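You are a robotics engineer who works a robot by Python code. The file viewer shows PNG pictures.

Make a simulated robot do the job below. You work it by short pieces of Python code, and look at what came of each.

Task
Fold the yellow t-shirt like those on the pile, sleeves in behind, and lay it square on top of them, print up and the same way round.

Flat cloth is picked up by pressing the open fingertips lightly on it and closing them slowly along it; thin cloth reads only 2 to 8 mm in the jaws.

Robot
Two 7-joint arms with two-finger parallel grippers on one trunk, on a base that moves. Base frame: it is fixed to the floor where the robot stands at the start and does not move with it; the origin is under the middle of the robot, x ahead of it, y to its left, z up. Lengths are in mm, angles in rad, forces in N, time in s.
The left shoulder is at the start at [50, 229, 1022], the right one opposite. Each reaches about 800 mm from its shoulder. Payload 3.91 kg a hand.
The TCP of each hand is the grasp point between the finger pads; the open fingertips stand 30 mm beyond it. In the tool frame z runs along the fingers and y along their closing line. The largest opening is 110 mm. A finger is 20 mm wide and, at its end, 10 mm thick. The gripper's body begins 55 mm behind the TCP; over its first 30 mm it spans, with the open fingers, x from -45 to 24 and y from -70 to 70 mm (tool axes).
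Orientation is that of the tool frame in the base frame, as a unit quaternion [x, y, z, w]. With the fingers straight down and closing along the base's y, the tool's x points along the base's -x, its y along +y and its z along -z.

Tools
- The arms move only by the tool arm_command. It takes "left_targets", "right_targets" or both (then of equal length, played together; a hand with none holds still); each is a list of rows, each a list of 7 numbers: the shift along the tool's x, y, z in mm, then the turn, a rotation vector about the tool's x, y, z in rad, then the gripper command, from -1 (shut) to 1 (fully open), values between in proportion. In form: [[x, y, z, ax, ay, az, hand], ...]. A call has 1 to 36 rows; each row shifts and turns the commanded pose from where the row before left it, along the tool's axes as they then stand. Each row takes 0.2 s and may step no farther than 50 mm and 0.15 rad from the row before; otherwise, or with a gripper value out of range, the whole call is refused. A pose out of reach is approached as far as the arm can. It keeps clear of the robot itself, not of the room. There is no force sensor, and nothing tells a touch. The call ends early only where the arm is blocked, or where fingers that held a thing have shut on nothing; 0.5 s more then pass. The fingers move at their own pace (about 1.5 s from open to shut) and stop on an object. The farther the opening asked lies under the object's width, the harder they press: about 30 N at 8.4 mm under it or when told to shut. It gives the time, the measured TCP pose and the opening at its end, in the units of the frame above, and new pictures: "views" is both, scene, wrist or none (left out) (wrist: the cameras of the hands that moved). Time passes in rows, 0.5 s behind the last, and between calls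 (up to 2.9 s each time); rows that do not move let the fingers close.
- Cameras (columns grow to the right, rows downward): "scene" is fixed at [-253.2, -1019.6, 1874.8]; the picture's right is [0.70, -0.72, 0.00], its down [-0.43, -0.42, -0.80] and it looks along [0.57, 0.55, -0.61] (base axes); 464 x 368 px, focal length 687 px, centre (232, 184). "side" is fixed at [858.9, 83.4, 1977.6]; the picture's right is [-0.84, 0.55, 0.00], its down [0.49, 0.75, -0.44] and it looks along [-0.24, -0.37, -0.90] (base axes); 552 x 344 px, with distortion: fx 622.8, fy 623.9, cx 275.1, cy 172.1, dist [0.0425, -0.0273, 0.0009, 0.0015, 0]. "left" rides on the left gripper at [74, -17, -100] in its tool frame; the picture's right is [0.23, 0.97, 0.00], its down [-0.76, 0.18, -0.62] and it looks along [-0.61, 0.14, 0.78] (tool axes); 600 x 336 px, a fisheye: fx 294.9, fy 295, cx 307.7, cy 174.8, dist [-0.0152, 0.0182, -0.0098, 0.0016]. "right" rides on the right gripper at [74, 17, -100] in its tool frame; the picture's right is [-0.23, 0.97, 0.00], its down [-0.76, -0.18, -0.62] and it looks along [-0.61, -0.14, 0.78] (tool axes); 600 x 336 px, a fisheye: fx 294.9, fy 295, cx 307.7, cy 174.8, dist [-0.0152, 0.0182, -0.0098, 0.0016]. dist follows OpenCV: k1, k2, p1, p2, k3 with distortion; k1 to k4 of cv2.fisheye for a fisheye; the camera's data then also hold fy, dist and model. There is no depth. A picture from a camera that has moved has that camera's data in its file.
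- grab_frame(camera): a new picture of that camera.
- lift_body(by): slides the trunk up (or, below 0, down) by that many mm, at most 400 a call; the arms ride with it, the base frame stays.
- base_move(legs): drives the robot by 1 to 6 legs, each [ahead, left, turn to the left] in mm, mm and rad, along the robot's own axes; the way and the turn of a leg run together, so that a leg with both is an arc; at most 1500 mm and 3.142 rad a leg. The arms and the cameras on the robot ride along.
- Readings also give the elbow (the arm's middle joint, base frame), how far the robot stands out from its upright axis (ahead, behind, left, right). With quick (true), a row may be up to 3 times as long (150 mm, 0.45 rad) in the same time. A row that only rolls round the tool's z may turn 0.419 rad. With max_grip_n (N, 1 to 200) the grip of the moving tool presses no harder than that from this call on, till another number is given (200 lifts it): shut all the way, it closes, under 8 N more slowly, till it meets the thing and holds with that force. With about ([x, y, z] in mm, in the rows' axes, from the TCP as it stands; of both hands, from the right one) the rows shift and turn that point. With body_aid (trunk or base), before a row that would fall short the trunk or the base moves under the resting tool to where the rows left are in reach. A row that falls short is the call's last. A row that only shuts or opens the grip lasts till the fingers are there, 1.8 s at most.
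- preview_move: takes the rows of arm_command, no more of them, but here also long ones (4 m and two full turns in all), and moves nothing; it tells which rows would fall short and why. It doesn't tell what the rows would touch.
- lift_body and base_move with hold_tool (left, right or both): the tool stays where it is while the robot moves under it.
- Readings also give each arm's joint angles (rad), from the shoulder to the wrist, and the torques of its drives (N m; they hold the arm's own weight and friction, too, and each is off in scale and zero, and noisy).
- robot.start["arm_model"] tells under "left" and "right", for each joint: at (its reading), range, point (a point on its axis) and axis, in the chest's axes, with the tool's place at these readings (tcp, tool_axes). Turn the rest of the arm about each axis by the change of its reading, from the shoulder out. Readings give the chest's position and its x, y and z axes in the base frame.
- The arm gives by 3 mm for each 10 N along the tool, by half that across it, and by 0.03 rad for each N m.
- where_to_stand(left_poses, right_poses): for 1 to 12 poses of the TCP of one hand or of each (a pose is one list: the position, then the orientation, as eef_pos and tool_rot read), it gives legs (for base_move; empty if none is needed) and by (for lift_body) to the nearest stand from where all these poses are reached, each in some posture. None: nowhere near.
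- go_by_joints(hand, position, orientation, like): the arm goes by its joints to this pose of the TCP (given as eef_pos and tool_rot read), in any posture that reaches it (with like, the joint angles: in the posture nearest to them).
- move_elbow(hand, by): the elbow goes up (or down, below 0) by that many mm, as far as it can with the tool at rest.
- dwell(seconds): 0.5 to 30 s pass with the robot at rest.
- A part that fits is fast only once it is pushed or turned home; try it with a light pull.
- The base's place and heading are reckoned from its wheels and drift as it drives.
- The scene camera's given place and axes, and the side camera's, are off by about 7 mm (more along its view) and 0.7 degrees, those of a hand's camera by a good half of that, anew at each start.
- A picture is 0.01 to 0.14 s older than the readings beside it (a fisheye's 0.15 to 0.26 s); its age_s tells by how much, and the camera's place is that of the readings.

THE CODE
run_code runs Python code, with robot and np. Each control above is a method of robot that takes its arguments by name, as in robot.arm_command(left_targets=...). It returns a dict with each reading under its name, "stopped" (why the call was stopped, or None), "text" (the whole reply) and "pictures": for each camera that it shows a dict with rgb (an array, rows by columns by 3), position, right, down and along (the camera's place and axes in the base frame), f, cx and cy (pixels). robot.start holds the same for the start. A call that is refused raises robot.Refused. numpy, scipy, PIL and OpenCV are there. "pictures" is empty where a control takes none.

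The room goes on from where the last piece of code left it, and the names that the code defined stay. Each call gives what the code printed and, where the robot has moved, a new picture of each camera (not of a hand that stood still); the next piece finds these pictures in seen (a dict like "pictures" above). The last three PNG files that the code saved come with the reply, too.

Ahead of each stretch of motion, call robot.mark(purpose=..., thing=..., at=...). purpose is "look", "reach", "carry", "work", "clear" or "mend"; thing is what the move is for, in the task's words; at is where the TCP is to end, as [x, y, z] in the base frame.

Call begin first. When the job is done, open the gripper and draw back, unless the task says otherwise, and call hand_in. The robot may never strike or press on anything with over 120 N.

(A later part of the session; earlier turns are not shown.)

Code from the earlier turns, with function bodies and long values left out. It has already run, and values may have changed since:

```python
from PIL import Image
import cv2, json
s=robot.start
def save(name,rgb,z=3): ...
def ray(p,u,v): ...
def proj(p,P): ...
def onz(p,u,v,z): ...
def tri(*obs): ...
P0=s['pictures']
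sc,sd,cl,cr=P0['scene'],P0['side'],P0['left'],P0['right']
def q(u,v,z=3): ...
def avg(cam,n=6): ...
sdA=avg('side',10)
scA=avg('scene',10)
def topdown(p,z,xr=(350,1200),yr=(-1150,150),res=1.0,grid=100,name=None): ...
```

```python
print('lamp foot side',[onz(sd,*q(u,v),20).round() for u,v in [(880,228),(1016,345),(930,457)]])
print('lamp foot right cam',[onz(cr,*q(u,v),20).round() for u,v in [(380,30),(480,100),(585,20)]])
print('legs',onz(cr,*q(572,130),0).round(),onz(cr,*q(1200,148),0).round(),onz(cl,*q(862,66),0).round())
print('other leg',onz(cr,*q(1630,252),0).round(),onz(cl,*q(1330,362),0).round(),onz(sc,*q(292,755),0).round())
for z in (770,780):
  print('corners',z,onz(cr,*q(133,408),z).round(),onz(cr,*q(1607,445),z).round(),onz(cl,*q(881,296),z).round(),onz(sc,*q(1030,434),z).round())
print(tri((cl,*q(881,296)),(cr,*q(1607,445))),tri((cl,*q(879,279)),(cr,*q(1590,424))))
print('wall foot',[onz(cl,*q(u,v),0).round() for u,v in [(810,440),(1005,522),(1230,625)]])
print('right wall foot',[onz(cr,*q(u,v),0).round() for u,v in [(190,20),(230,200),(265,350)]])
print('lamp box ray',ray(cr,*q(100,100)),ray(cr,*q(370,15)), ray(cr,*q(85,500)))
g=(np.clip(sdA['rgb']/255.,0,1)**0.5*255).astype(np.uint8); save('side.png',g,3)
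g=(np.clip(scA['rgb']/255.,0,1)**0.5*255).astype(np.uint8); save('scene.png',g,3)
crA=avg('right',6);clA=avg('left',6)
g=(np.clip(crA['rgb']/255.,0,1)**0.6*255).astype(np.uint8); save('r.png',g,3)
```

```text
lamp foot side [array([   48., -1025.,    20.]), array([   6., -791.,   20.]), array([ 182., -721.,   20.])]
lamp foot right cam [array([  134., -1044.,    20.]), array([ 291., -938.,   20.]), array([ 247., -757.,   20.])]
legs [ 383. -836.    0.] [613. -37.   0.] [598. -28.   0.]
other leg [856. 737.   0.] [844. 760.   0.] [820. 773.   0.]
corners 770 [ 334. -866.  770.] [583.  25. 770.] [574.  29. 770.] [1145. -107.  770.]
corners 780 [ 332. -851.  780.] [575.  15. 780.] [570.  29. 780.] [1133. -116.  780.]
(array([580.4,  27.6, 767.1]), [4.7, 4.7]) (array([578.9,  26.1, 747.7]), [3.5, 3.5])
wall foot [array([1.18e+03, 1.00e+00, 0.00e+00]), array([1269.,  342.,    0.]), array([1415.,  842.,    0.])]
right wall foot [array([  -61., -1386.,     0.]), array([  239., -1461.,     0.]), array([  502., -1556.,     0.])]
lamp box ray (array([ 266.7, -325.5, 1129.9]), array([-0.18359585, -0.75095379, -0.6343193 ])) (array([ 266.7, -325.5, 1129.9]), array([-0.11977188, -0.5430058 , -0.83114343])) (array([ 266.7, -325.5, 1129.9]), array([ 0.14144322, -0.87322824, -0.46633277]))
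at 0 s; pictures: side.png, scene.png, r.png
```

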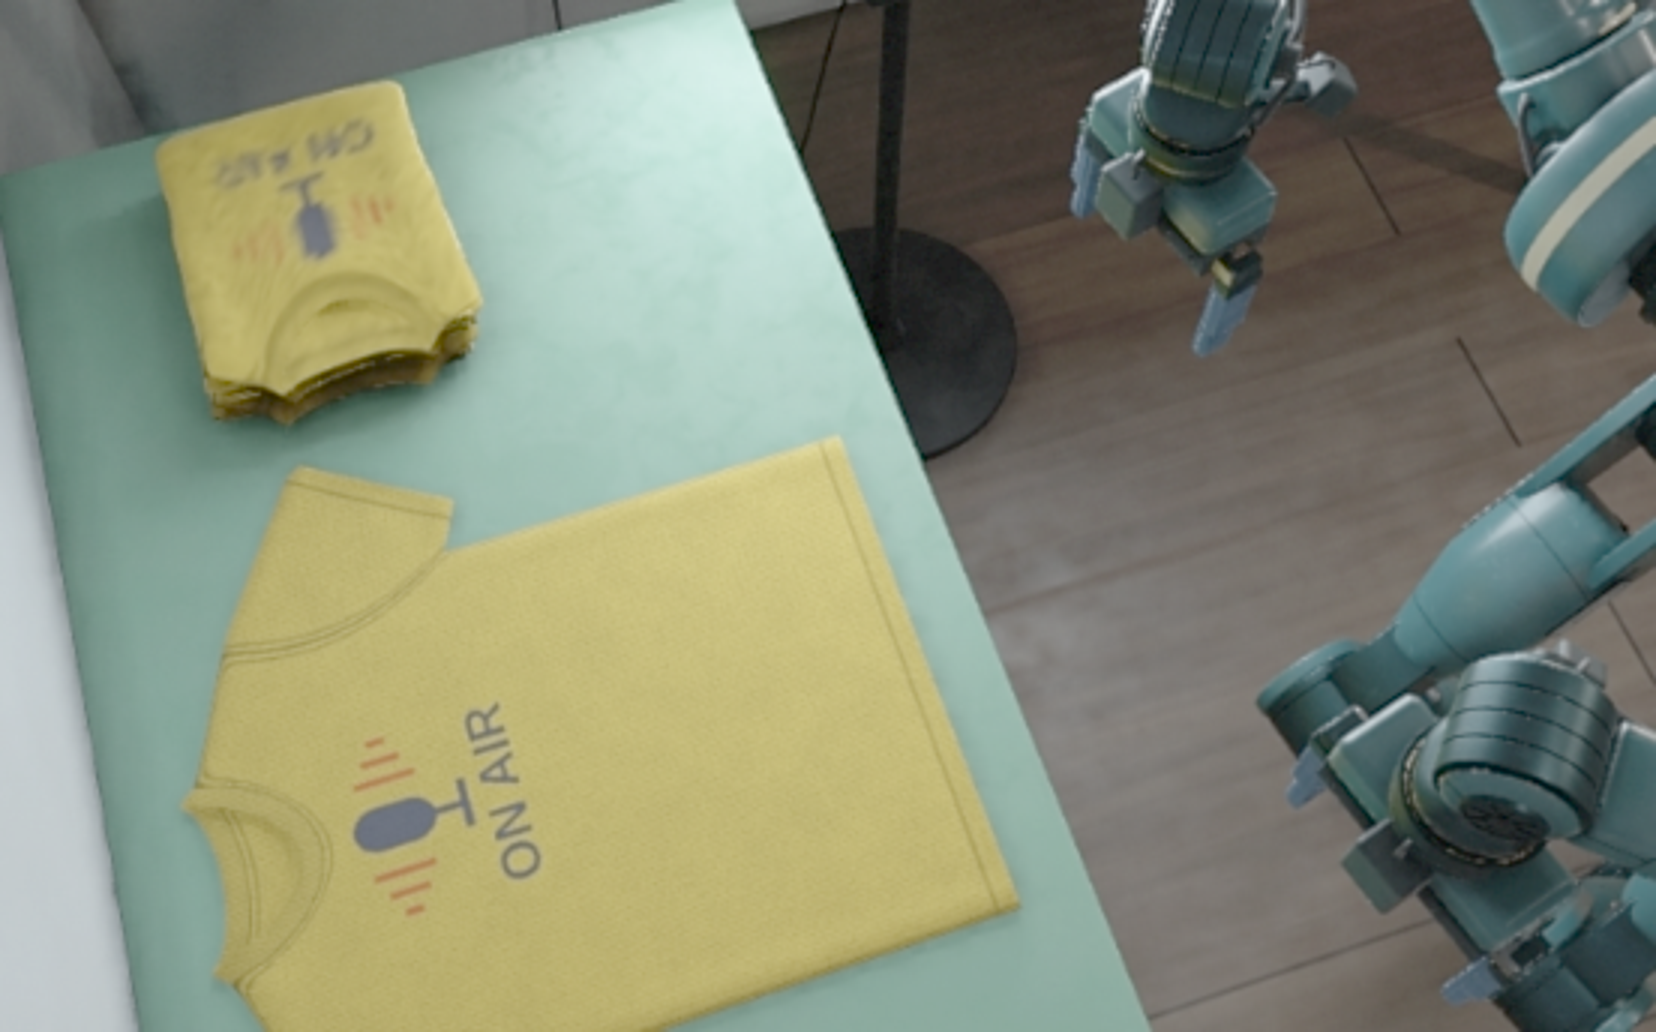

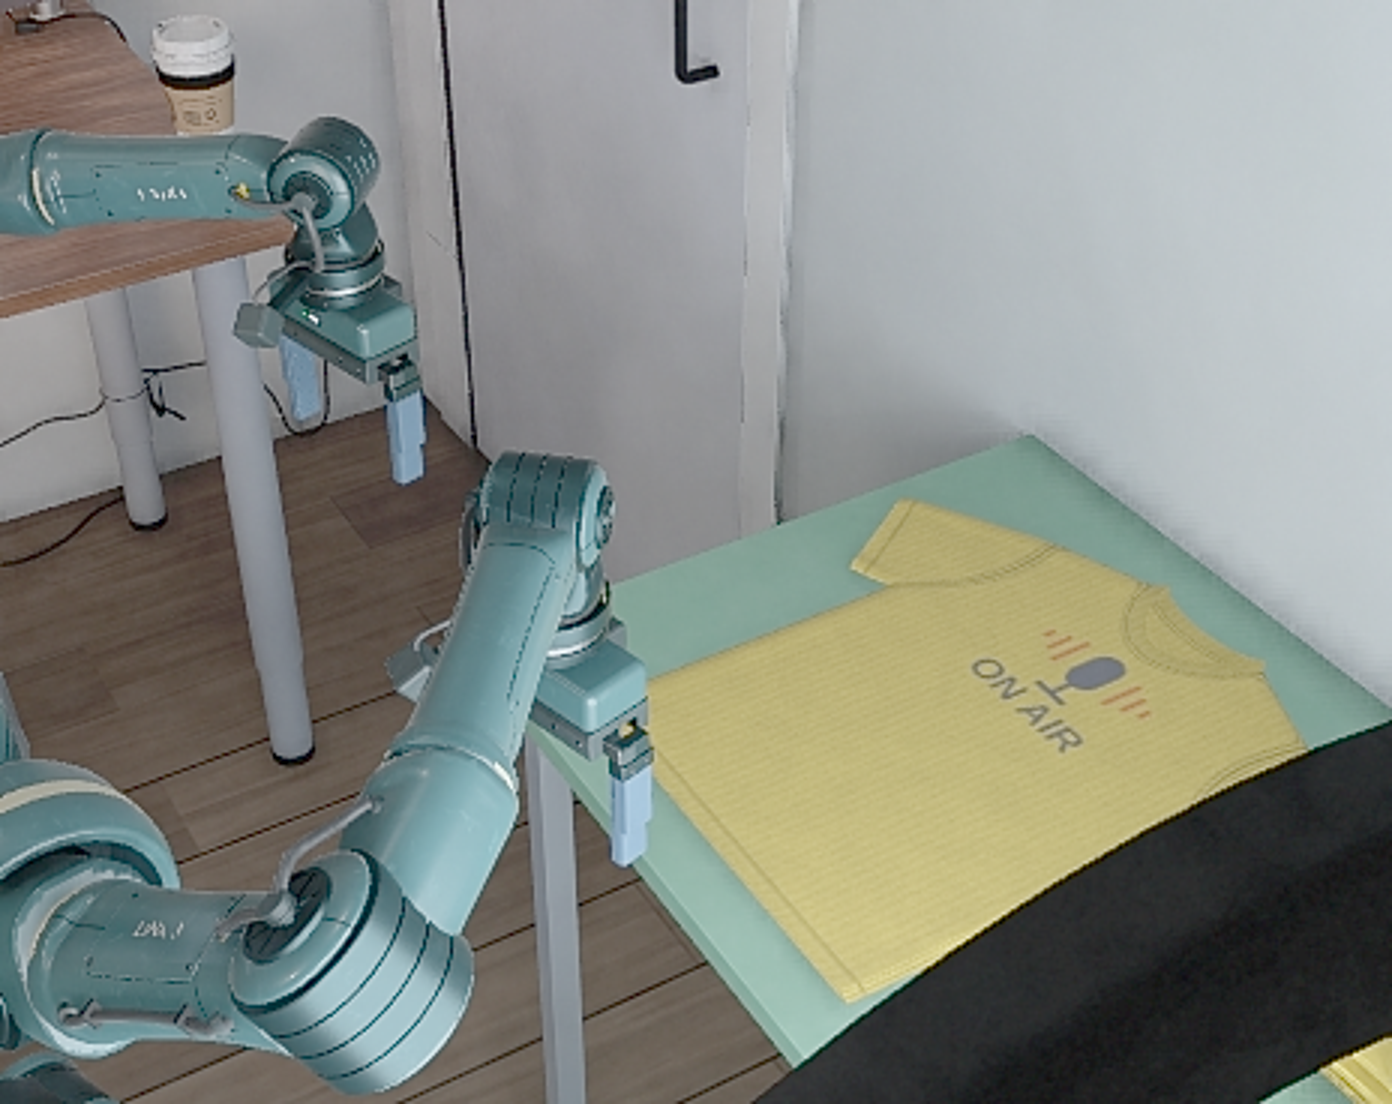

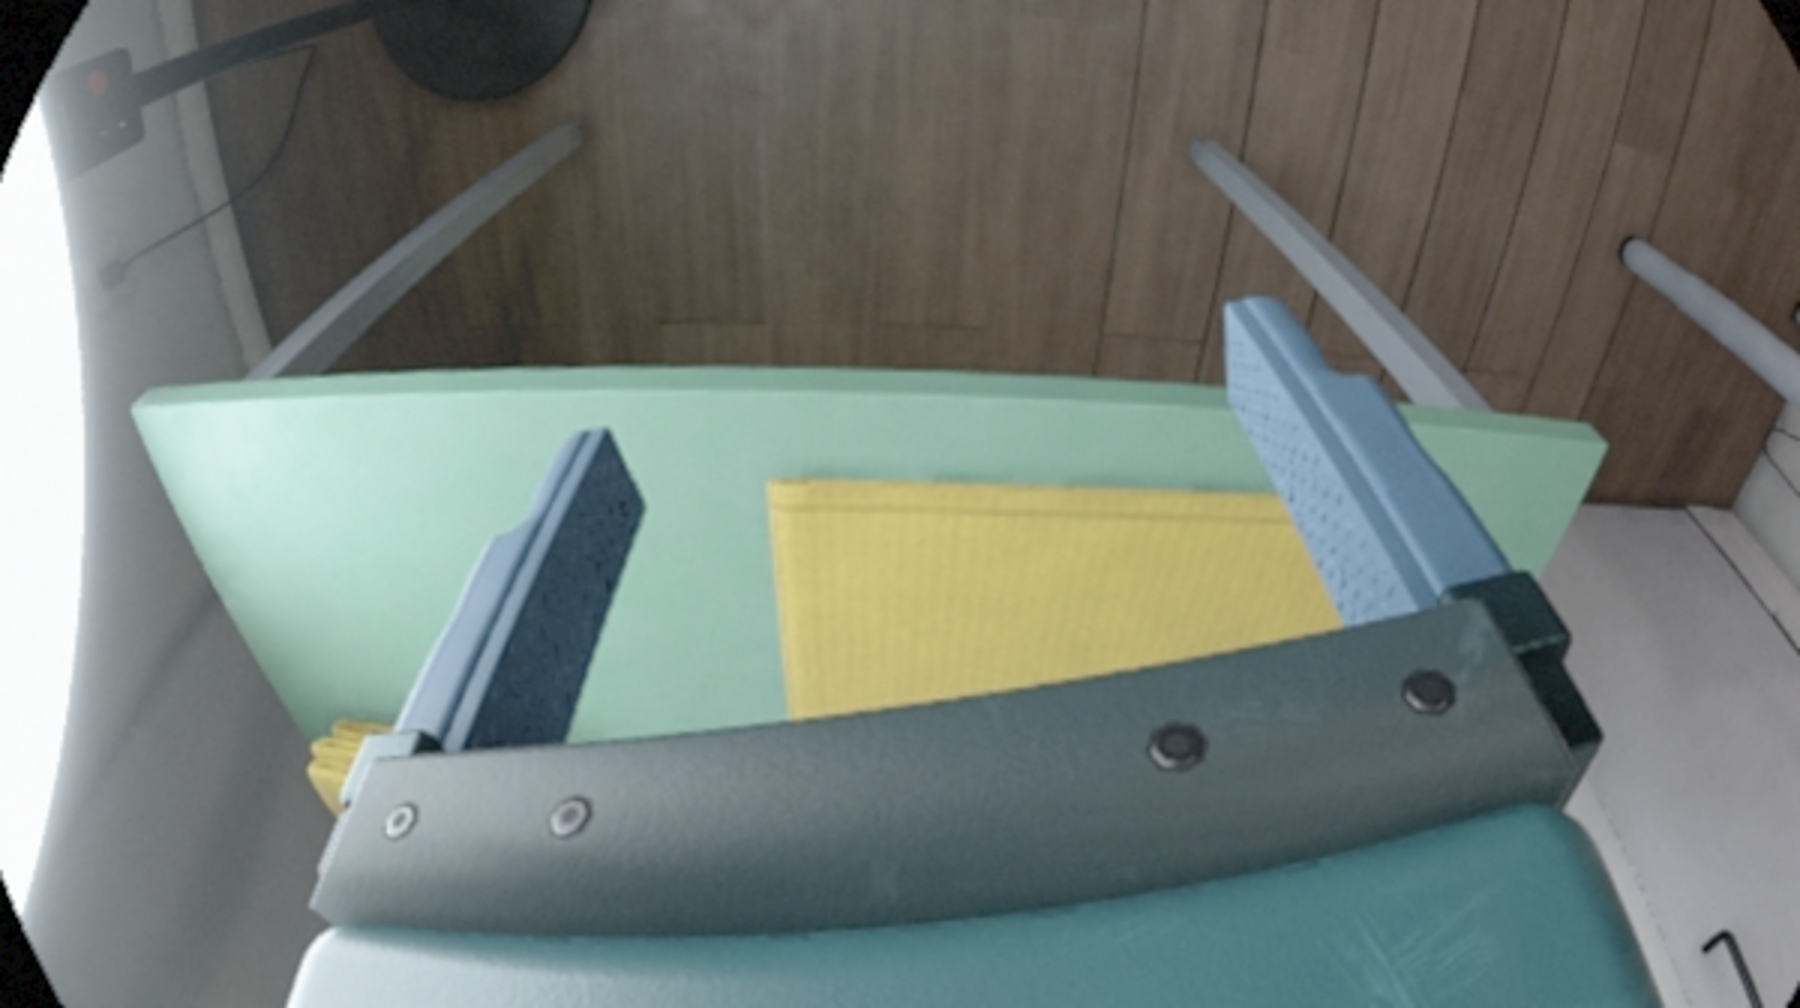

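```python
np.set_printoptions(suppress=True,precision=3,linewidth=160)
ed=[(42,110),(62,180),(76,260),(85,450),(80,600),(65,750),(45,860),(22,950)]
ds=np.array([ray(cr,*q(u,v))[1] for u,v in ed]);print(ds)
U,S,Vt=np.linalg.svd(ds);print(S,Vt[2])
for d in ds: print([ (cr['position']+d*(z-1129.9)/d[2]).round() for z in (950,850,750)])
print('box',[ (cr['position']+ray(cr,*q(u,v))[1]*720).round() for u,v in [(130,50),(145,135),(70,175),(50,80)]])
print('pole',[tri((cr,*q(u,v)),(sd,*q(a,b))) for (u,v),(a,b) in [((140,90),(893,5)),((460,-5),(885,335))]])
for u,v in [(755,1100),(900,965),(1100,850),(1250,780),(1390,722),(1235,1100),(1390,1038)]:
    o,d=ray(sc,*q(u,v)); print((u,v),[(o+d*(x-o[0])/d[0]).round() for x in (-100,50,150,250)])
print('table right end wall px', [onz(sd,*q(u,v),0).round() for u,v in [(760,35),(880,8)]])
```

```text
[[-0.208 -0.783 -0.586]
 [-0.136 -0.799 -0.586]
 [-0.058 -0.818 -0.573]
 [ 0.103 -0.863 -0.494]
 [ 0.21  -0.892 -0.4  ]
 [ 0.294 -0.914 -0.281]
 [ 0.336 -0.924 -0.18 ]
 [ 0.357 -0.93  -0.089]]
[2.714 0.785 0.124] [-0.661 -0.384  0.644]
[array([ 203., -566.,  950.]), array([ 167., -700.,  850.]), array([ 132., -833.,  750.])]
[array([ 225., -571.,  950.]), array([ 202., -707.,  850.]), array([ 179., -843.,  750.])]
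[array([ 248., -582.,  950.]), array([ 238., -725.,  850.]), array([ 228., -868.,  750.])]
[array([ 304., -639.,  950.]), array([ 325., -814.,  850.]), array([ 346., -989.,  750.])]
[array([ 361., -727.,  950.]), array([ 414., -950.,  850.]), array([  466., -1173.,   750.])]
[array([ 455., -910.,  950.]), array([  559., -1235.,   850.]), array([  663., -1560.,   750.])]
[array([  603., -1251.,   950.]), array([  791., -1766.,   850.]), array([  978., -2280.,   750.])]
[array([  993., -2215.,   950.]), array([ 1396., -3265.,   850.]), array([ 1800., -4315.,   750.])]
box [array([ 114., -841.,  651.]), array([ 176., -858.,  653.]), array([ 169., -897.,  702.]), array([ 101., -879.,  700.])]
pole [(array([ 131.7, -905.9,  594.5]), [1.7, 1.7]), (array([ 151.9, -869.4,   80. ]), [7.5, 7.5])]
(755, 1100) [array([-100., -884., 1611.]), array([  50., -751., 1354.]), array([ 150., -662., 1182.]), array([ 250., -573., 1010.])]
(900, 965) [array([-100., -909., 1663.]), array([  50., -801., 1455.]), array([ 150., -729., 1317.]), array([ 250., -657., 1178.])]
(1100, 850) [array([-100., -936., 1704.]), array([  50., -854., 1536.]), array([ 150., -799., 1424.]), array([ 250., -744., 1312.])]
(1250, 780) [array([-100., -952., 1725.]), array([  50., -885., 1579.]), array([ 150., -841., 1481.]), array([ 250., -797., 1383.])]
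(1390, 722) [array([-100., -964., 1741.]), array([  50., -910., 1610.]), array([ 150., -874., 1523.]), array([ 250., -838., 1436.])]
(1235, 1100) [array([-100., -958., 1678.]), array([  50., -899., 1486.]), array([ 150., -859., 1358.]), array([ 250., -819., 1230.])]
(1390, 1038) [array([-100., -973., 1702.]), array([  50., -928., 1533.]), array([ 150., -897., 1420.]), array([ 250., -867., 1307.])]
table right end wall px [array([    0., -1385.,     0.]), array([ -161., -1334.,     0.])]
at 0 s; pictures: none, as the robot has not moved
```

```python
from scipy.optimize import least_squares
rays=[ray(cr,*q(u,v)) for u,v in ed]+[ray(sc,*q(u,v)) for u,v in [(755,1100),(900,965),(1100,850),(1250,780),(1390,722)]]
def circ(x):
    c=x[:3];az,el,R=x[3:6]
    n=np.array([np.cos(az)*np.cos(el),np.sin(az)*np.cos(el),np.sin(el)])
    a=np.cross(n,[0,0,1]);a/=np.linalg.norm(a);b=np.cross(a,n)
    t=np.linspace(0,2*np.pi,1440)
    return c+R*(np.cos(t)[:,None]*a+np.sin(t)[:,None]*b)
def res(x):
    C=circ(x);r=[]
    for o,d in rays:
        w=C-o; r.append(np.min(np.linalg.norm(w-np.outer(w@d,d),axis=1)))
    return np.array(r+[(x[0]-150)/20,(x[1]+880)/20])
out=[]
rng=np.random.default_rng(0)
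for i in range(40):
    x0=np.array([150,-880,rng.uniform(1000,1400),rng.uniform(0,1.5),rng.uniform(-0.8,0),rng.uniform(200,450)])
    r=least_squares(res,x0,x_scale=[50,50,50,.2,.2,50],diff_step=1e-3);out.append((r.cost,r.x))
out.sort(key=lambda a:a[0])
for c,x in out[:6]: print(round(c,1),x)
C=circ(out[0][1]);print(C[::90].round())
```

```text
20.9 [ 163.355 -903.824 1082.833    1.197   -0.111  413.767]
21.3 [ 149.202 -896.13  1079.533    1.239   -0.119  411.084]
21.8 [ 152.551 -862.726 1115.777    1.251   -0.012  387.792]
22.1 [ 144.231 -880.829 1101.581    1.259   -0.061  403.796]
22.1 [ 150.675 -902.731 1087.87     1.226   -0.102  418.612]
23.0 [ 172.402 -885.744 1099.872    1.188   -0.06   396.846]
[[  549. -1055.  1083.]
 [  526. -1027.  1240.]
 [  447.  -980.  1374.]
 [  326.  -922.  1463.]
 [  180.  -861.  1494.]
 [   31.  -806.  1463.]
 [  -98.  -767.  1373.]
 [ -186.  -748.  1239.]
 [ -222.  -753.  1082.]
 [ -199.  -781.   925.]
 [ -120.  -828.   791.]
 [    1.  -886.   702.]
 [  148.  -947.   672.]
 [  297. -1002.   703.]
 [  425. -1041.   793.]
 [  513. -1060.   927.]]
at 0 s; pictures: none, as the robot has not moved
```

```python
from scipy.spatial.transform import Rotation as Rot
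def crop(p,u,v,w=40,z=8,marks=None,gam=0.8):
    im=(np.clip(p['rgb']/255.,0,1)**gam*255).astype(np.uint8)
    M=np.array([[z,0,-(u-w/2)*z],[0,z,-(v-w/2)*z]],float)
    o=cv2.warpAffine(im,M,(w*z,w*z),flags=cv2.INTER_CUBIC)
    c=w*z//2
    cv2.drawMarker(o,(c,c),(255,0,0),cv2.MARKER_CROSS,14,1)
    if marks is not None:
        for a,b in marks: cv2.circle(o,(int((a-u+w/2)*z),int((b-v+w/2)*z)),3,(255,0,255),-1)
    return o
def sheet(ims,n=5,name='sheet.png'):
    while len(ims)%n: ims.append(np.zeros_like(ims[0]))
    Image.fromarray(np.vstack([np.hstack(ims[i:i+n]) for i in range(0,len(ims),n)])).save(name)
def pose(r,h): return np.array(r[h+'_eef_pos'],float),Rot.from_quat(r[h+'_tool_rot']).as_matrix()
def tipcorners(r,h):
    p,R=pose(r,h);g=r[h+'_finger_gap']/2
    return np.array([p+R@np.array([x,sg*y,30]) for sg in(-1,1) for x in(-10,10) for y in (g,g+10)])
ims=[]
for cam in (sdA,scA):
  for h in('left','right'):
    T=proj(cam,tipcorners(s,h))
    for k in(0,4):
        c=T[k:k+4].mean(0); print(h,c); ims.append(crop(cam,c[0],c[1],marks=T[k:k+4]))
for cam,h in((clA,'left'),(crA,'right')):
    T=proj(cam,tipcorners(s,h))
    for k in(0,4):
        c=T[k:k+4].mean(0); print(h,c); ims.append(crop(cam,c[0],c[1],w=64,z=5,marks=T[k:k+4]))
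sheet(ims,4)
```

```text
left [435.639 266.616]
left [487.004 331.621]
right [363.055  72.432]
right [402.275 118.252]
left [139.474 157.604]
left [105.595 136.288]
right [214.979 285.374]
right [169.876 252.672]
left [193.157 110.742]
left [411.025 154.308]
right [202.892 152.633]
right [421.905 108.679]
at 0 s; pictures: sheet.png
```

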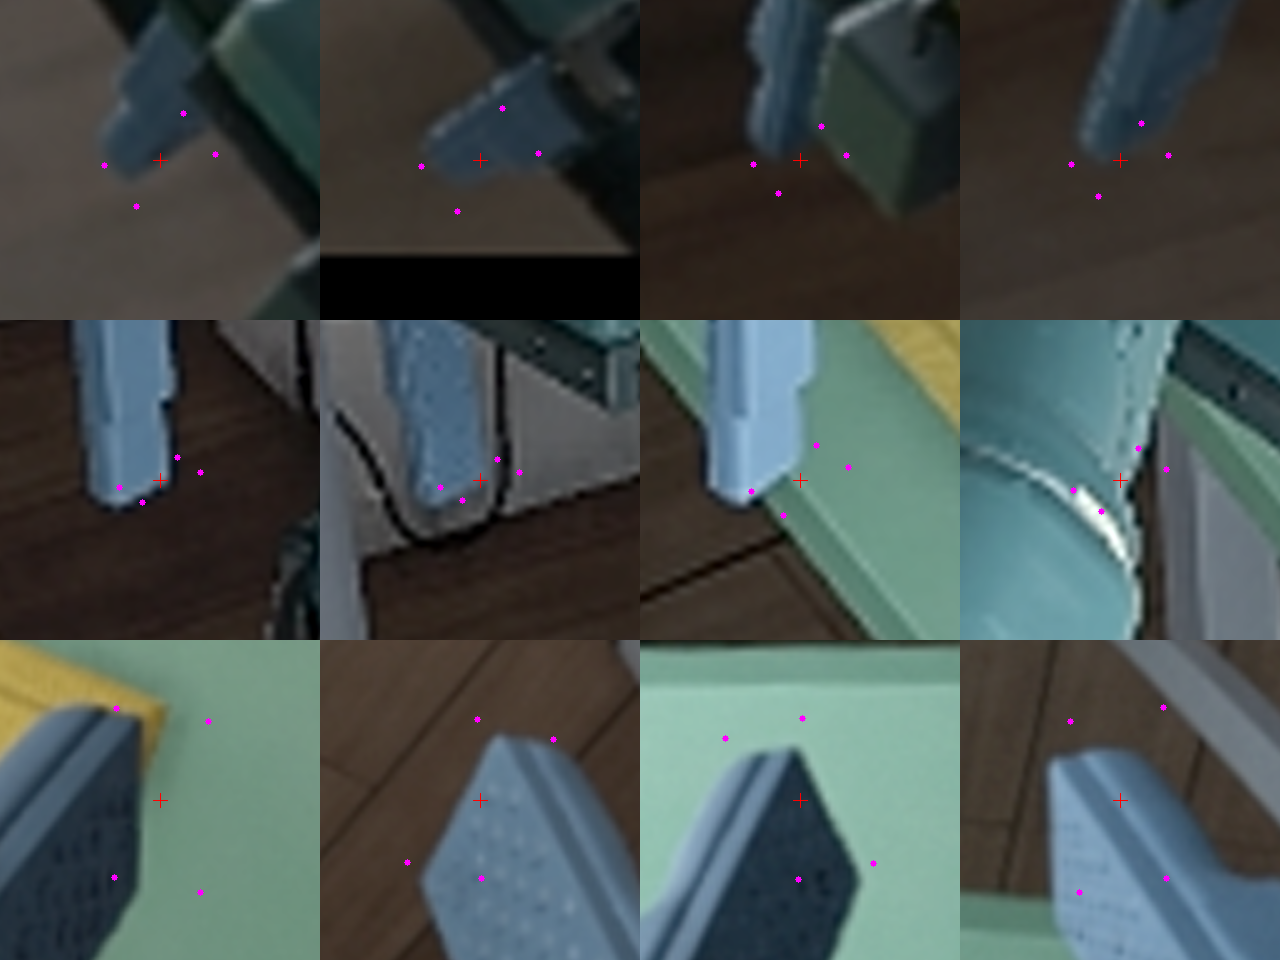

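```python
feat={
'hemR':{'sc':q(848,1002),'sd':q(839,436),'cr':q(768,481),'cl':q(57,72)},
'hemL':{'sd':q(1019,906),'cl':q(586,277)},
'mic':{'sc':q(1097,673),'sd':q(395,824)},
'neckL':{'sc':q(1168,587),'sd':q(214,975)},
'neckR':{'sc':q(1264,661),'sd':q(184,803)},
'O':{'sc':q(988,671),'sd':q(520,862)},
'slRlo':{'sd':q(454,500),'cl':q(42,428)},
'slRhi':{'sd':q(298,465),'cl':q(14,497)},
'slLlo':{'sc':q(851,568),'cl':q(536,666)},
'tNL':{'cl':q(881,296),'cr':q(1607,445)},
}
cams={'sc':scA,'sd':sdA,'cl':clA,'cr':crA}
ims=[]
for k,f in feat.items():
    for c,(u,v) in f.items():
        im=crop(cams[c],u,v,w=24,z=10);cv2.putText(im,k+' '+c,(2,14),0,0.5,(255,255,255),1);ims.append(im)
sheet(ims,6)
```

```text
at 0 s; pictures: sheet.png
```

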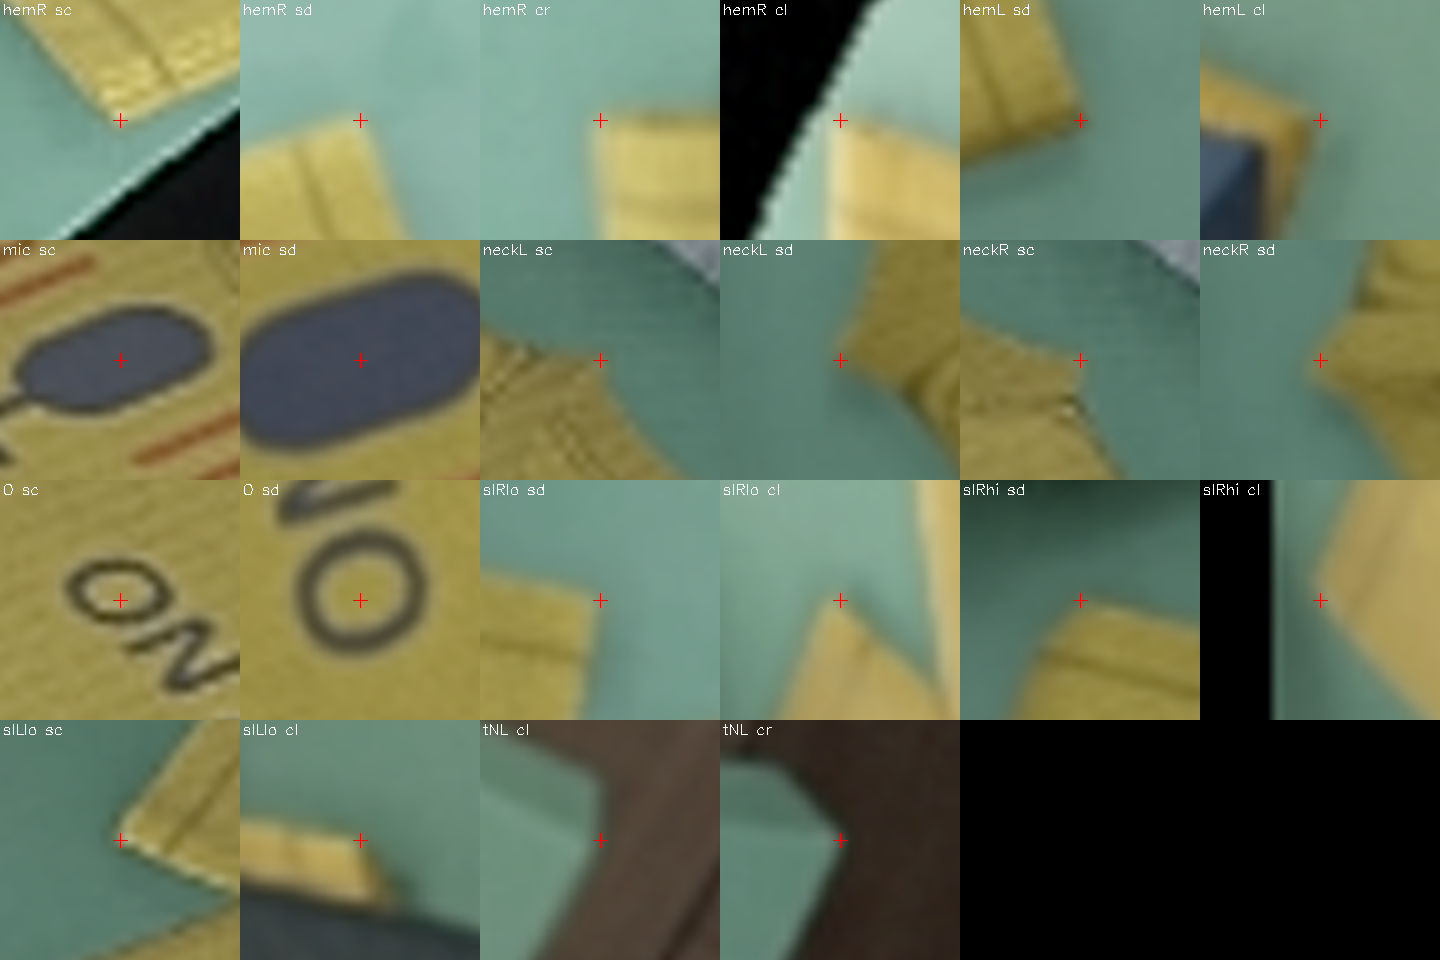

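```python
adj={('hemR','sc'):(-.3,.8),('hemR','sd'):(.2,-.6),('hemR','cr'):(-1.1,-.5),('hemR','cl'):(-1.2,-1),('hemL','sd'):(.4,.3),('hemL','cl'):(-.3,-.2),('mic','sc'):(-.5,0),('neckL','sd'):(-.3,-.2),('neckR','sc'):(.5,-.2),('neckR','sd'):(-1.3,.2),('O','sc'):(-.3,-.8),('O','sd'):(.2,-.8),('slRlo','sd'):(.2,-.4),('slRlo','cl'):(-.7,-1),('slRhi','sd'):(-.2,-.3),('slRhi','cl'):(-.6,-1.4),('slLlo','sc'):(-.2,-.4),('slLlo','cl'):(-.2,0),('tNL','cl'):(-.2,-.5),('tNL','cr'):(.4,-.6)}
obs=[(k,c,np.array(uv)+adj.get((k,c),(0,0))) for k,f in feat.items() for c,uv in f.items()]
names=list(feat)
def corr(p,x):
    p=dict(p);R=np.array([p['right'],p['down'],p['along']]).T
    U,_,Vt=np.linalg.svd(R);R=U@Vt
    p['position']=np.array(p['position'])+R@x[:3]
    R=R@Rot.from_rotvec(x[3:6]).as_matrix()
    p['right'],p['down'],p['along']=R.T;return p
tipobs={'cl':('left',[((10,-55,30),(189.6,94.3)),((-10,-55,30),(188.6,128.3)),((10,55,30),(414.4,141.5)),((-10,55,30),(399.2,170.3))]),
        'cr':('right',[((10,-55,30),(202.3,142.0)),((-10,-55,30),(215.1,168.6)),((10,55,30),(407.9,100.7)),((-10,55,30),(408.9,132.7))])}
fixobs=[('sd','left',-60,(435.639-.4,266.616-2.8)),('sd','left',60,(487.0,331.6-3.2)),('sd','right',-60,(363.055-.6,72.43-3.9)),('sd','right',60,(402.275+.5,118.25-3.9)),
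 ('sc','left',-60,(139.47-3.2,157.6+1)),('sc','left',60,(105.6-4,136.29+.9)),('sc','right',-60,(214.98-5.3,285.37-.4))]
ck=['sc','sd','cl','cr']
def unpack(x):
    C={k:corr(cams[k],x[6*i:6*i+6]) for i,k in enumerate(ck)}
    off={'left':x[24:27],'right':x[27:30]}
    return C,off,x[30],x[31],x[32:].reshape(-1,2)
def resid(x):
    C,off,z,tw,pts=unpack(x);r=[]
    Cw=dict(C)
    for k,h in(('cl','left'),('cr','right')):
        Cw[k]=dict(C[k]);Cw[k]['position']=C[k]['position']+off[h]
    for k,c,uv in obs:
        P=np.r_[pts[names.index(k)],z+(0 if k=='tNL' else 4)]
        r+=list((proj(Cw[c],P)[0]-uv)/0.7)
    for c,(h,L) in tipobs.items():
        p,R=pose(s,h)
        for t,uv in L:
            t=np.array(t,float);t[0]*=tw
            r+=list((proj(C[c],p+R@t)[0]-uv)/1.2)
    for c,h,y,uv in fixobs:
        p,R=pose(s,h); r+=list((proj(C[c],p+off[h]+R@np.array([0,y,30]))[0]-uv)/0.8)
    for i,k in enumerate(ck):
        sp,sa=(np.array([5,5,9]),0.008) if i<2 else (np.array([3,3,4]),0.005)
        r+=list(x[6*i:6*i+3]/sp)+list(x[6*i+3:6*i+6]/sa)
    r+=list(x[24:30]/2.5)+[(tw-1)/0.1]
    return np.array(r)
x0=np.r_[np.zeros(30),775,1,np.ravel([onz(cams[list(feat[k])[0]],*list(feat[k].values())[0],780)[:2] for k in names])]
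sol=least_squares(resid,x0,x_scale='jac')
C,off,zt,tw,pts=unpack(sol.x)
cov=np.linalg.inv(sol.jac.T@sol.jac)
print(sol.cost,zt,np.sqrt(cov[30,30]),tw,off);print(sol.x[:24].reshape(4,6));print(dict(zip(names,pts.round(1))));print(sol.fun[:44].round(1))
CX={k:sol.x[6*i:6*i+6] for i,k in enumerate(['scene','side','left','right'])}
```

```text
14.195075501892733 777.4090457286926 2.742833720371143 0.9414499689626297 {'left': array([ 1.415, -1.323, -1.416]), 'right': array([-1.523,  1.164,  1.586])}
[[-0.563 -1.548 -5.404 -0.001  0.007  0.003]
 [-0.644  2.21   7.022 -0.001  0.002  0.008]
 [ 1.376 -2.36  12.068 -0.001  0.005 -0.003]
 [ 0.345 -2.426 -2.747  0.001  0.009 -0.003]]
{'hemR': array([ 489.2, -454.9]), 'hemL': array([ 586.1, -103.8]), 'mic': array([ 894. , -376.2]), 'neckL': array([1034., -354.]), 'neckR': array([1004.2, -467.5]), 'O': array([ 837.5, -309.3]), 'slRlo': array([ 746.5, -564. ]), 'slRhi': array([ 826.7, -651.4]), 'slLlo': array([ 863.7, -141.1]), 'tNL': array([571.8,  30.6])}
[ 0.1  0.4  0.1 -0.3  0.2  0.1  0.3  0.1  0.4 -0.  -0.2  0.2 -0.1  0.2 -0.1  0.1  0.1 -0.8  0.2 -0.3 -0.2  0.1 -0.2 -0.   0.2  0.2  0.2  0.2  0.  -0.1  0.
  0.1 -0.1 -0.   0.3 -0.2  0.4  0.5  0.5 -0.2 -0.5  0.1  0.9 -0.2]
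at 0 s; pictures: none, as the robot has not moved
```

```python
def cal(p,name): return corr(p,CX[name])
ZT=777.4
sdC=cal(sdA,'side');scC=cal(scA,'scene')
e1=onz(sdC,*q(736,0),ZT);e2=onz(sdC,*q(1150,1028),ZT);print(e1,e2)
d=(e2-e1)[:2];d/=np.linalg.norm(d);PHI=np.arctan2(d[1],d[0])-np.pi/2;print(np.degrees(PHI))
U_=np.array([np.cos(PHI),np.sin(PHI),0]);V_=np.array([-np.sin(PHI),np.cos(PHI),0]);Z_=np.array([0,0,1.])
O_=np.array([571.8,30.6,0]);O_=O_+U_*((e2-O_)@U_);print(O_)
RT=np.array([U_,V_,Z_]).T
def B(u,v,h=0): return O_+u*U_+v*V_+(ZT+h)*Z_
def T(P): P=np.array(P,float); return (P-O_)@RT-np.array([0,0,ZT])
def tmap(p,h=3,ur=(-60,620),vr=(-1000,40),res=0.7,grid=50,name='map.png',gam=0.8,marks=()):
    us=np.arange(ur[1],ur[0],-res); vs=np.arange(vr[1],vr[0],-res)
    Uu,Vv=np.meshgrid(us,vs,indexing='ij')
    P=O_+Uu.reshape(-1,1)*U_+Vv.reshape(-1,1)*V_+(ZT+h)*Z_
    uv=proj(p,P).reshape(Uu.shape+(2,)).astype(np.float32)
    im=cv2.remap((np.clip(p['rgb']/255.,0,1)**gam*255).astype(np.uint8),uv[...,0],uv[...,1],cv2.INTER_CUBIC)
    if grid:
        ov=im.copy()
        for x in range(int(np.ceil(ur[0]/grid))*grid,ur[1],grid):
            r=int(round((ur[1]-x)/res)); cv2.line(ov,(0,r),(im.shape[1],r),(255,255,255),1)
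        for y in range(int(np.ceil(vr[0]/grid))*grid,vr[1],grid):
            c=int(round((vr[1]-y)/res)); cv2.line(ov,(c,0),(c,im.shape[0]),(255,255,255),1)
        im=cv2.addWeighted(im,0.65,ov,0.35,0)
        for x in range(int(np.ceil(ur[0]/grid))*grid,ur[1],grid): cv2.putText(im,str(x),(2,int((ur[1]-x)/res)-2),0,0.45,(255,60,60),1)
        for y in range(int(np.ceil(vr[0]/grid))*grid,vr[1],grid): cv2.putText(im,str(y),(int((vr[1]-y)/res)+2,12),0,0.45,(255,60,60),1)
    for m in marks: cv2.drawMarker(im,(int(round((vr[1]-m[1])/res)),int(round((ur[1]-m[0])/res))),(255,0,255),cv2.MARKER_CROSS,12,1)
    if name: Image.fromarray(im).save(name)
    return im
tmap(sdC,4,name='m1.png');tmap(scC,4,vr=(-600,40),name='m2.png')
for k,p_ in zip(names,pts): print(k,T(np.r_[p_,ZT]).round(1))
# pile height from the neck corners, top and bottom
def pp(u,v): return (u+.5)/8-.5+30,(v+.5)/8-.5+10
for top,bot in [((515,972),(530,1050)),((912,860),(908,940)),((1045,730),(1020,860))]:
    b=T(onz(sdC,*pp(*bot),ZT+8));print('bottom',b.round(),[(h,T(onz(sdC,*pp(*top),ZT+h))[:2].round()) for h in (35,45,55,65)])
tmap(sdC,50,ur=(220,520),vr=(-950,-600),res=0.35,grid=25,name='m3.png');
```

```text
[ 332.535 -839.649  777.4  ] [563.714   1.224 777.4  ]
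-15.37240689433275
[571.791  30.602   0.   ]
hemR [  49.1 -490.     0. ]
hemL [  49.5 -125.8    0. ]
mic [ 418.5 -306.8    0. ]
neckL [ 547.7 -248.3    0. ]
neckR [ 549.  -365.7    0. ]
O [ 346.3 -257.3    0. ]
slRlo [ 326.1 -527.     0. ]
slRhi [ 426.6 -590.     0. ]
slLlo [327.  -88.2   0. ]
tNL [0. 0. 0.]
bottom [ 425. -622.    8.] [(35, array([ 421., -630.])), (45, array([ 419., -624.])), (55, array([ 418., -617.])), (65, array([ 417., -610.]))]
bottom [ 321. -624.    8.] [(35, array([ 313., -631.])), (45, array([ 312., -624.])), (55, array([ 312., -617.])), (65, array([ 311., -611.]))]
bottom [ 285. -639.    8.] [(35, array([ 269., -660.])), (45, array([ 268., -653.])), (55, array([ 268., -646.])), (65, array([ 268., -639.]))]
at 0 s; pictures: m1.png, m2.png, m3.png
```

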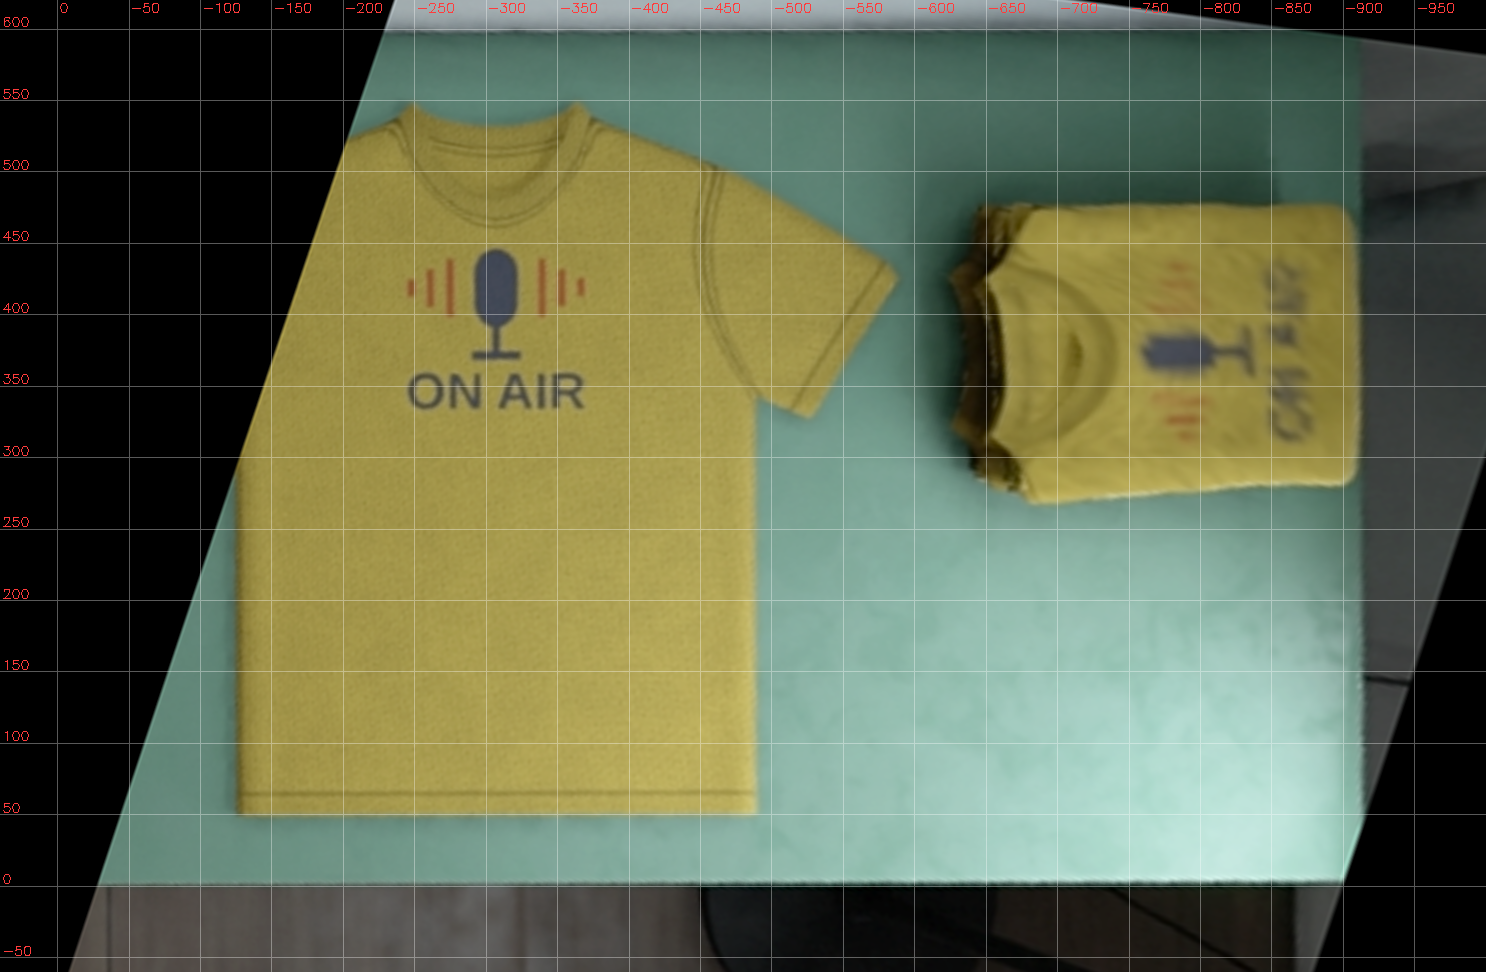

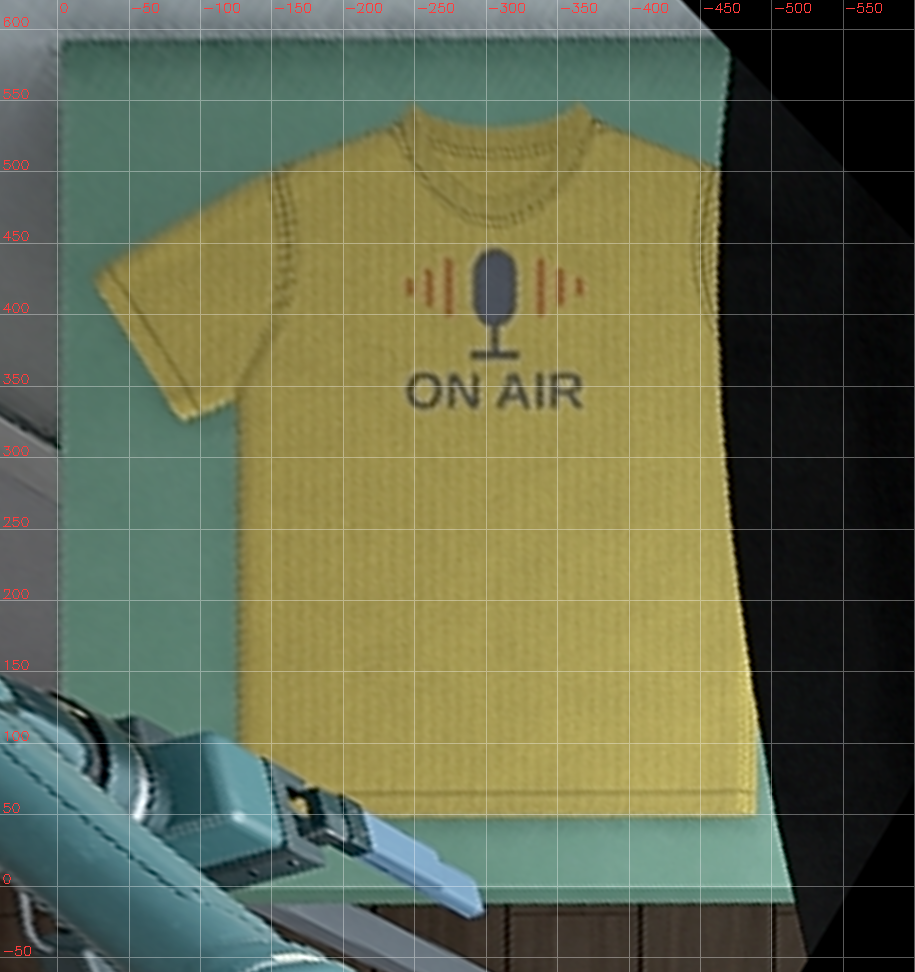

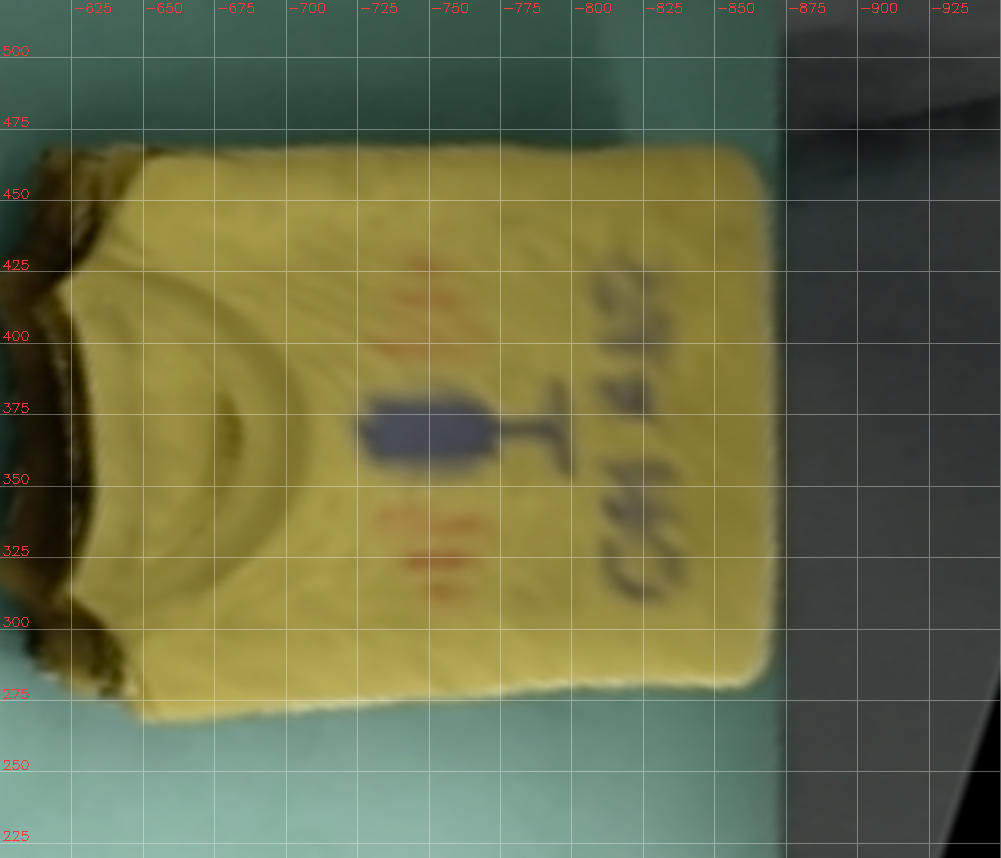

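```python
AM=s['arm_model']
def fk(h,qv,full=False):
    m=AM[h];R=np.eye(3);t=np.zeros(3);pts_=[];axs=[]
    for i in range(7):
        a=np.array(m['axis'][i]);a=a/np.linalg.norm(a);p=np.array(m['point'][i])
        pts_.append(R@p+t);axs.append(R@a)
        Ri=Rot.from_rotvec(a*(qv[i]-m['at'][i])).as_matrix()
        t=t+R@(p-Ri@p);R=R@Ri
    P=R@np.array(m['tcp'])+t;Rt=R@np.array(m['tool_axes']).T
    return (P,Rt,np.array(pts_),np.array(axs)) if full else (P,Rt)
def ik(h,P,R,q0,it=60,null=0.0):
    m=AM[h];lo,hi=np.array(m['range']).T;qv=np.array(q0,float);mid=(lo+hi)/2
    for i in range(it):
        p,r,pts_,axs=fk(h,qv,True)
        e=np.r_[(P-p)/300,Rot.from_matrix(R@r.T).as_rotvec()]
        if np.linalg.norm(e)<1e-3 and i>(8 if null else 0): break
        J=np.vstack([np.cross(axs,p-pts_).T/300,axs.T])
        Jp=J.T@np.linalg.inv(J@J.T+1e-3*np.eye(6))
        dq=Jp@e
        if null:
            x=(qv-mid)/(hi-lo)*2; dq+=(np.eye(7)-Jp@J)@(-null*x**5)
        n=np.abs(dq).max()
        if n>0.3:dq*=0.3/n
        qv=np.clip(qv+dq,lo+0.02,hi-0.02)
    p,r=fk(h,qv)
    return qv,np.linalg.norm(P-p),np.linalg.norm(Rot.from_matrix(R@r.T).as_rotvec())
for h in('left','right'):
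    p,r,pts_,axs=fk(h,AM[h]['at'],True);print(np.linalg.norm(pts_[3]-pts_[1]),np.linalg.norm(pts_[5]-pts_[3]),np.linalg.norm(p-pts_[5]))
    qq=np.array(AM[h]['at']);qq[3]=0.035;p,r,pts_,axs=fk(h,qq,True);print('max',np.linalg.norm(pts_[5]-pts_[1]))
def ori(yaw=0,pitch=0,roll=0):
    # table frame: yaw 0 = camera toward -u, closing along v; pitch>0: fingers point away from the camera side; roll about tool x
    R0=np.array([-U_,V_,-Z_]).T
    return Rot.from_rotvec(Z_*np.radians(yaw)).as_matrix()@R0@Rot.from_euler('YX',[-pitch,roll],degrees=True).as_matrix()
print(RT.T@ori(0,30,0),RT.T@ori(-90,0,30))
def tcp(tip,R): return B(*tip)-30*R[:,2]
def pl(tip,R): return list(tcp(tip,R))+list(Rot.from_matrix(R).as_quat())
print(T([0,0,ZT]))
for pitch in (0,15,30):
  try:
    r=robot.where_to_stand(left_poses=[pl((62,-403,2),ori(0,0))],right_poses=[pl((510,-403,2),ori(0,pitch))]);print(pitch,{k:v for k,v in r.items() if k in('text',)})
  except Exception as e: print(e)
```

```text
310.6968619088387 300.5999500997962 190.0022368289384
max 610.5935776387007
310.6718686975053 300.71777466588173 190.0005263150605
max 610.6901980681536
[[-0.866 -0.     0.5  ]
 [-0.     1.     0.   ]
 [-0.5    0.    -0.866]] [[-0.     0.866 -0.5  ]
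 [ 1.     0.    -0.   ]
 [ 0.    -0.5   -0.866]]
[-543.222 -181.085    0.   ]
0 {'text': 'legs: [[225.0, -375.0, 0.0], [0.0, 0.0, 0.524]]\nby: 0.0'}
15 {'text': 'legs: [[225.0, -375.0, 0.0], [0.0, 0.0, 0.524]]\nby: 0.0'}
30 {'text': 'legs: [[300.0, -225.0, 0.0]]\nby: 0.0'}
at 0 s; pictures: scene, side
```

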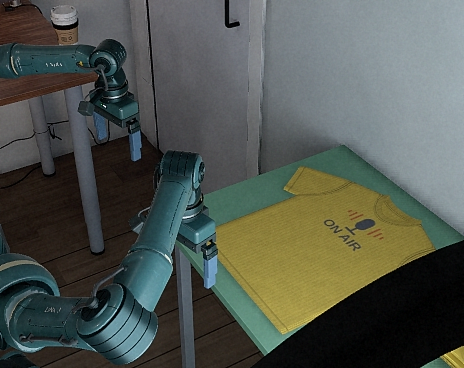

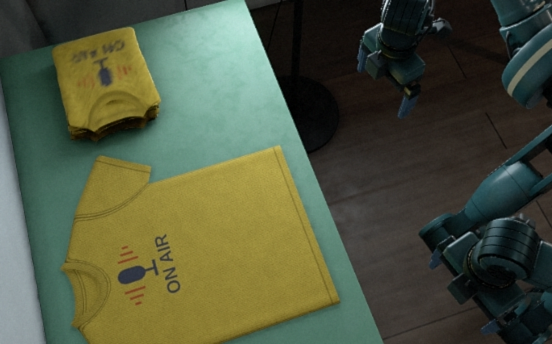

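```python
def wts(L,R_):
    try:
        r=robot.where_to_stand(left_poses=L,right_poses=R_)
    except Exception as e: return str(e)
    lg=r.get('legs')
    if not lg: return r['text']
    a=lg[0]; th=sum(x[2] for x in lg)
    return T([a[0],a[1],ZT])[:2].round(),round(np.degrees(th-PHI)),r.get('by')
for u in (380,410,440,470,500,530,560,600):
    print(u,wts([pl((u,-230,2),ori(0,0))],[pl((u,-680,2),ori(0,0))]))
```

```text
380 (array([-155., -463.]), 0, 0.0)
410 (array([-155., -463.]), 0, 0.0)
440 (array([-155., -463.]), 0, 0.0)
470 (array([-155., -463.]), 0, 0.0)
500 legs: None
by: None
530 legs: None
by: None
560 legs: None
by: None
600 legs: None
by: None
at 0 s; pictures: scene, side
```

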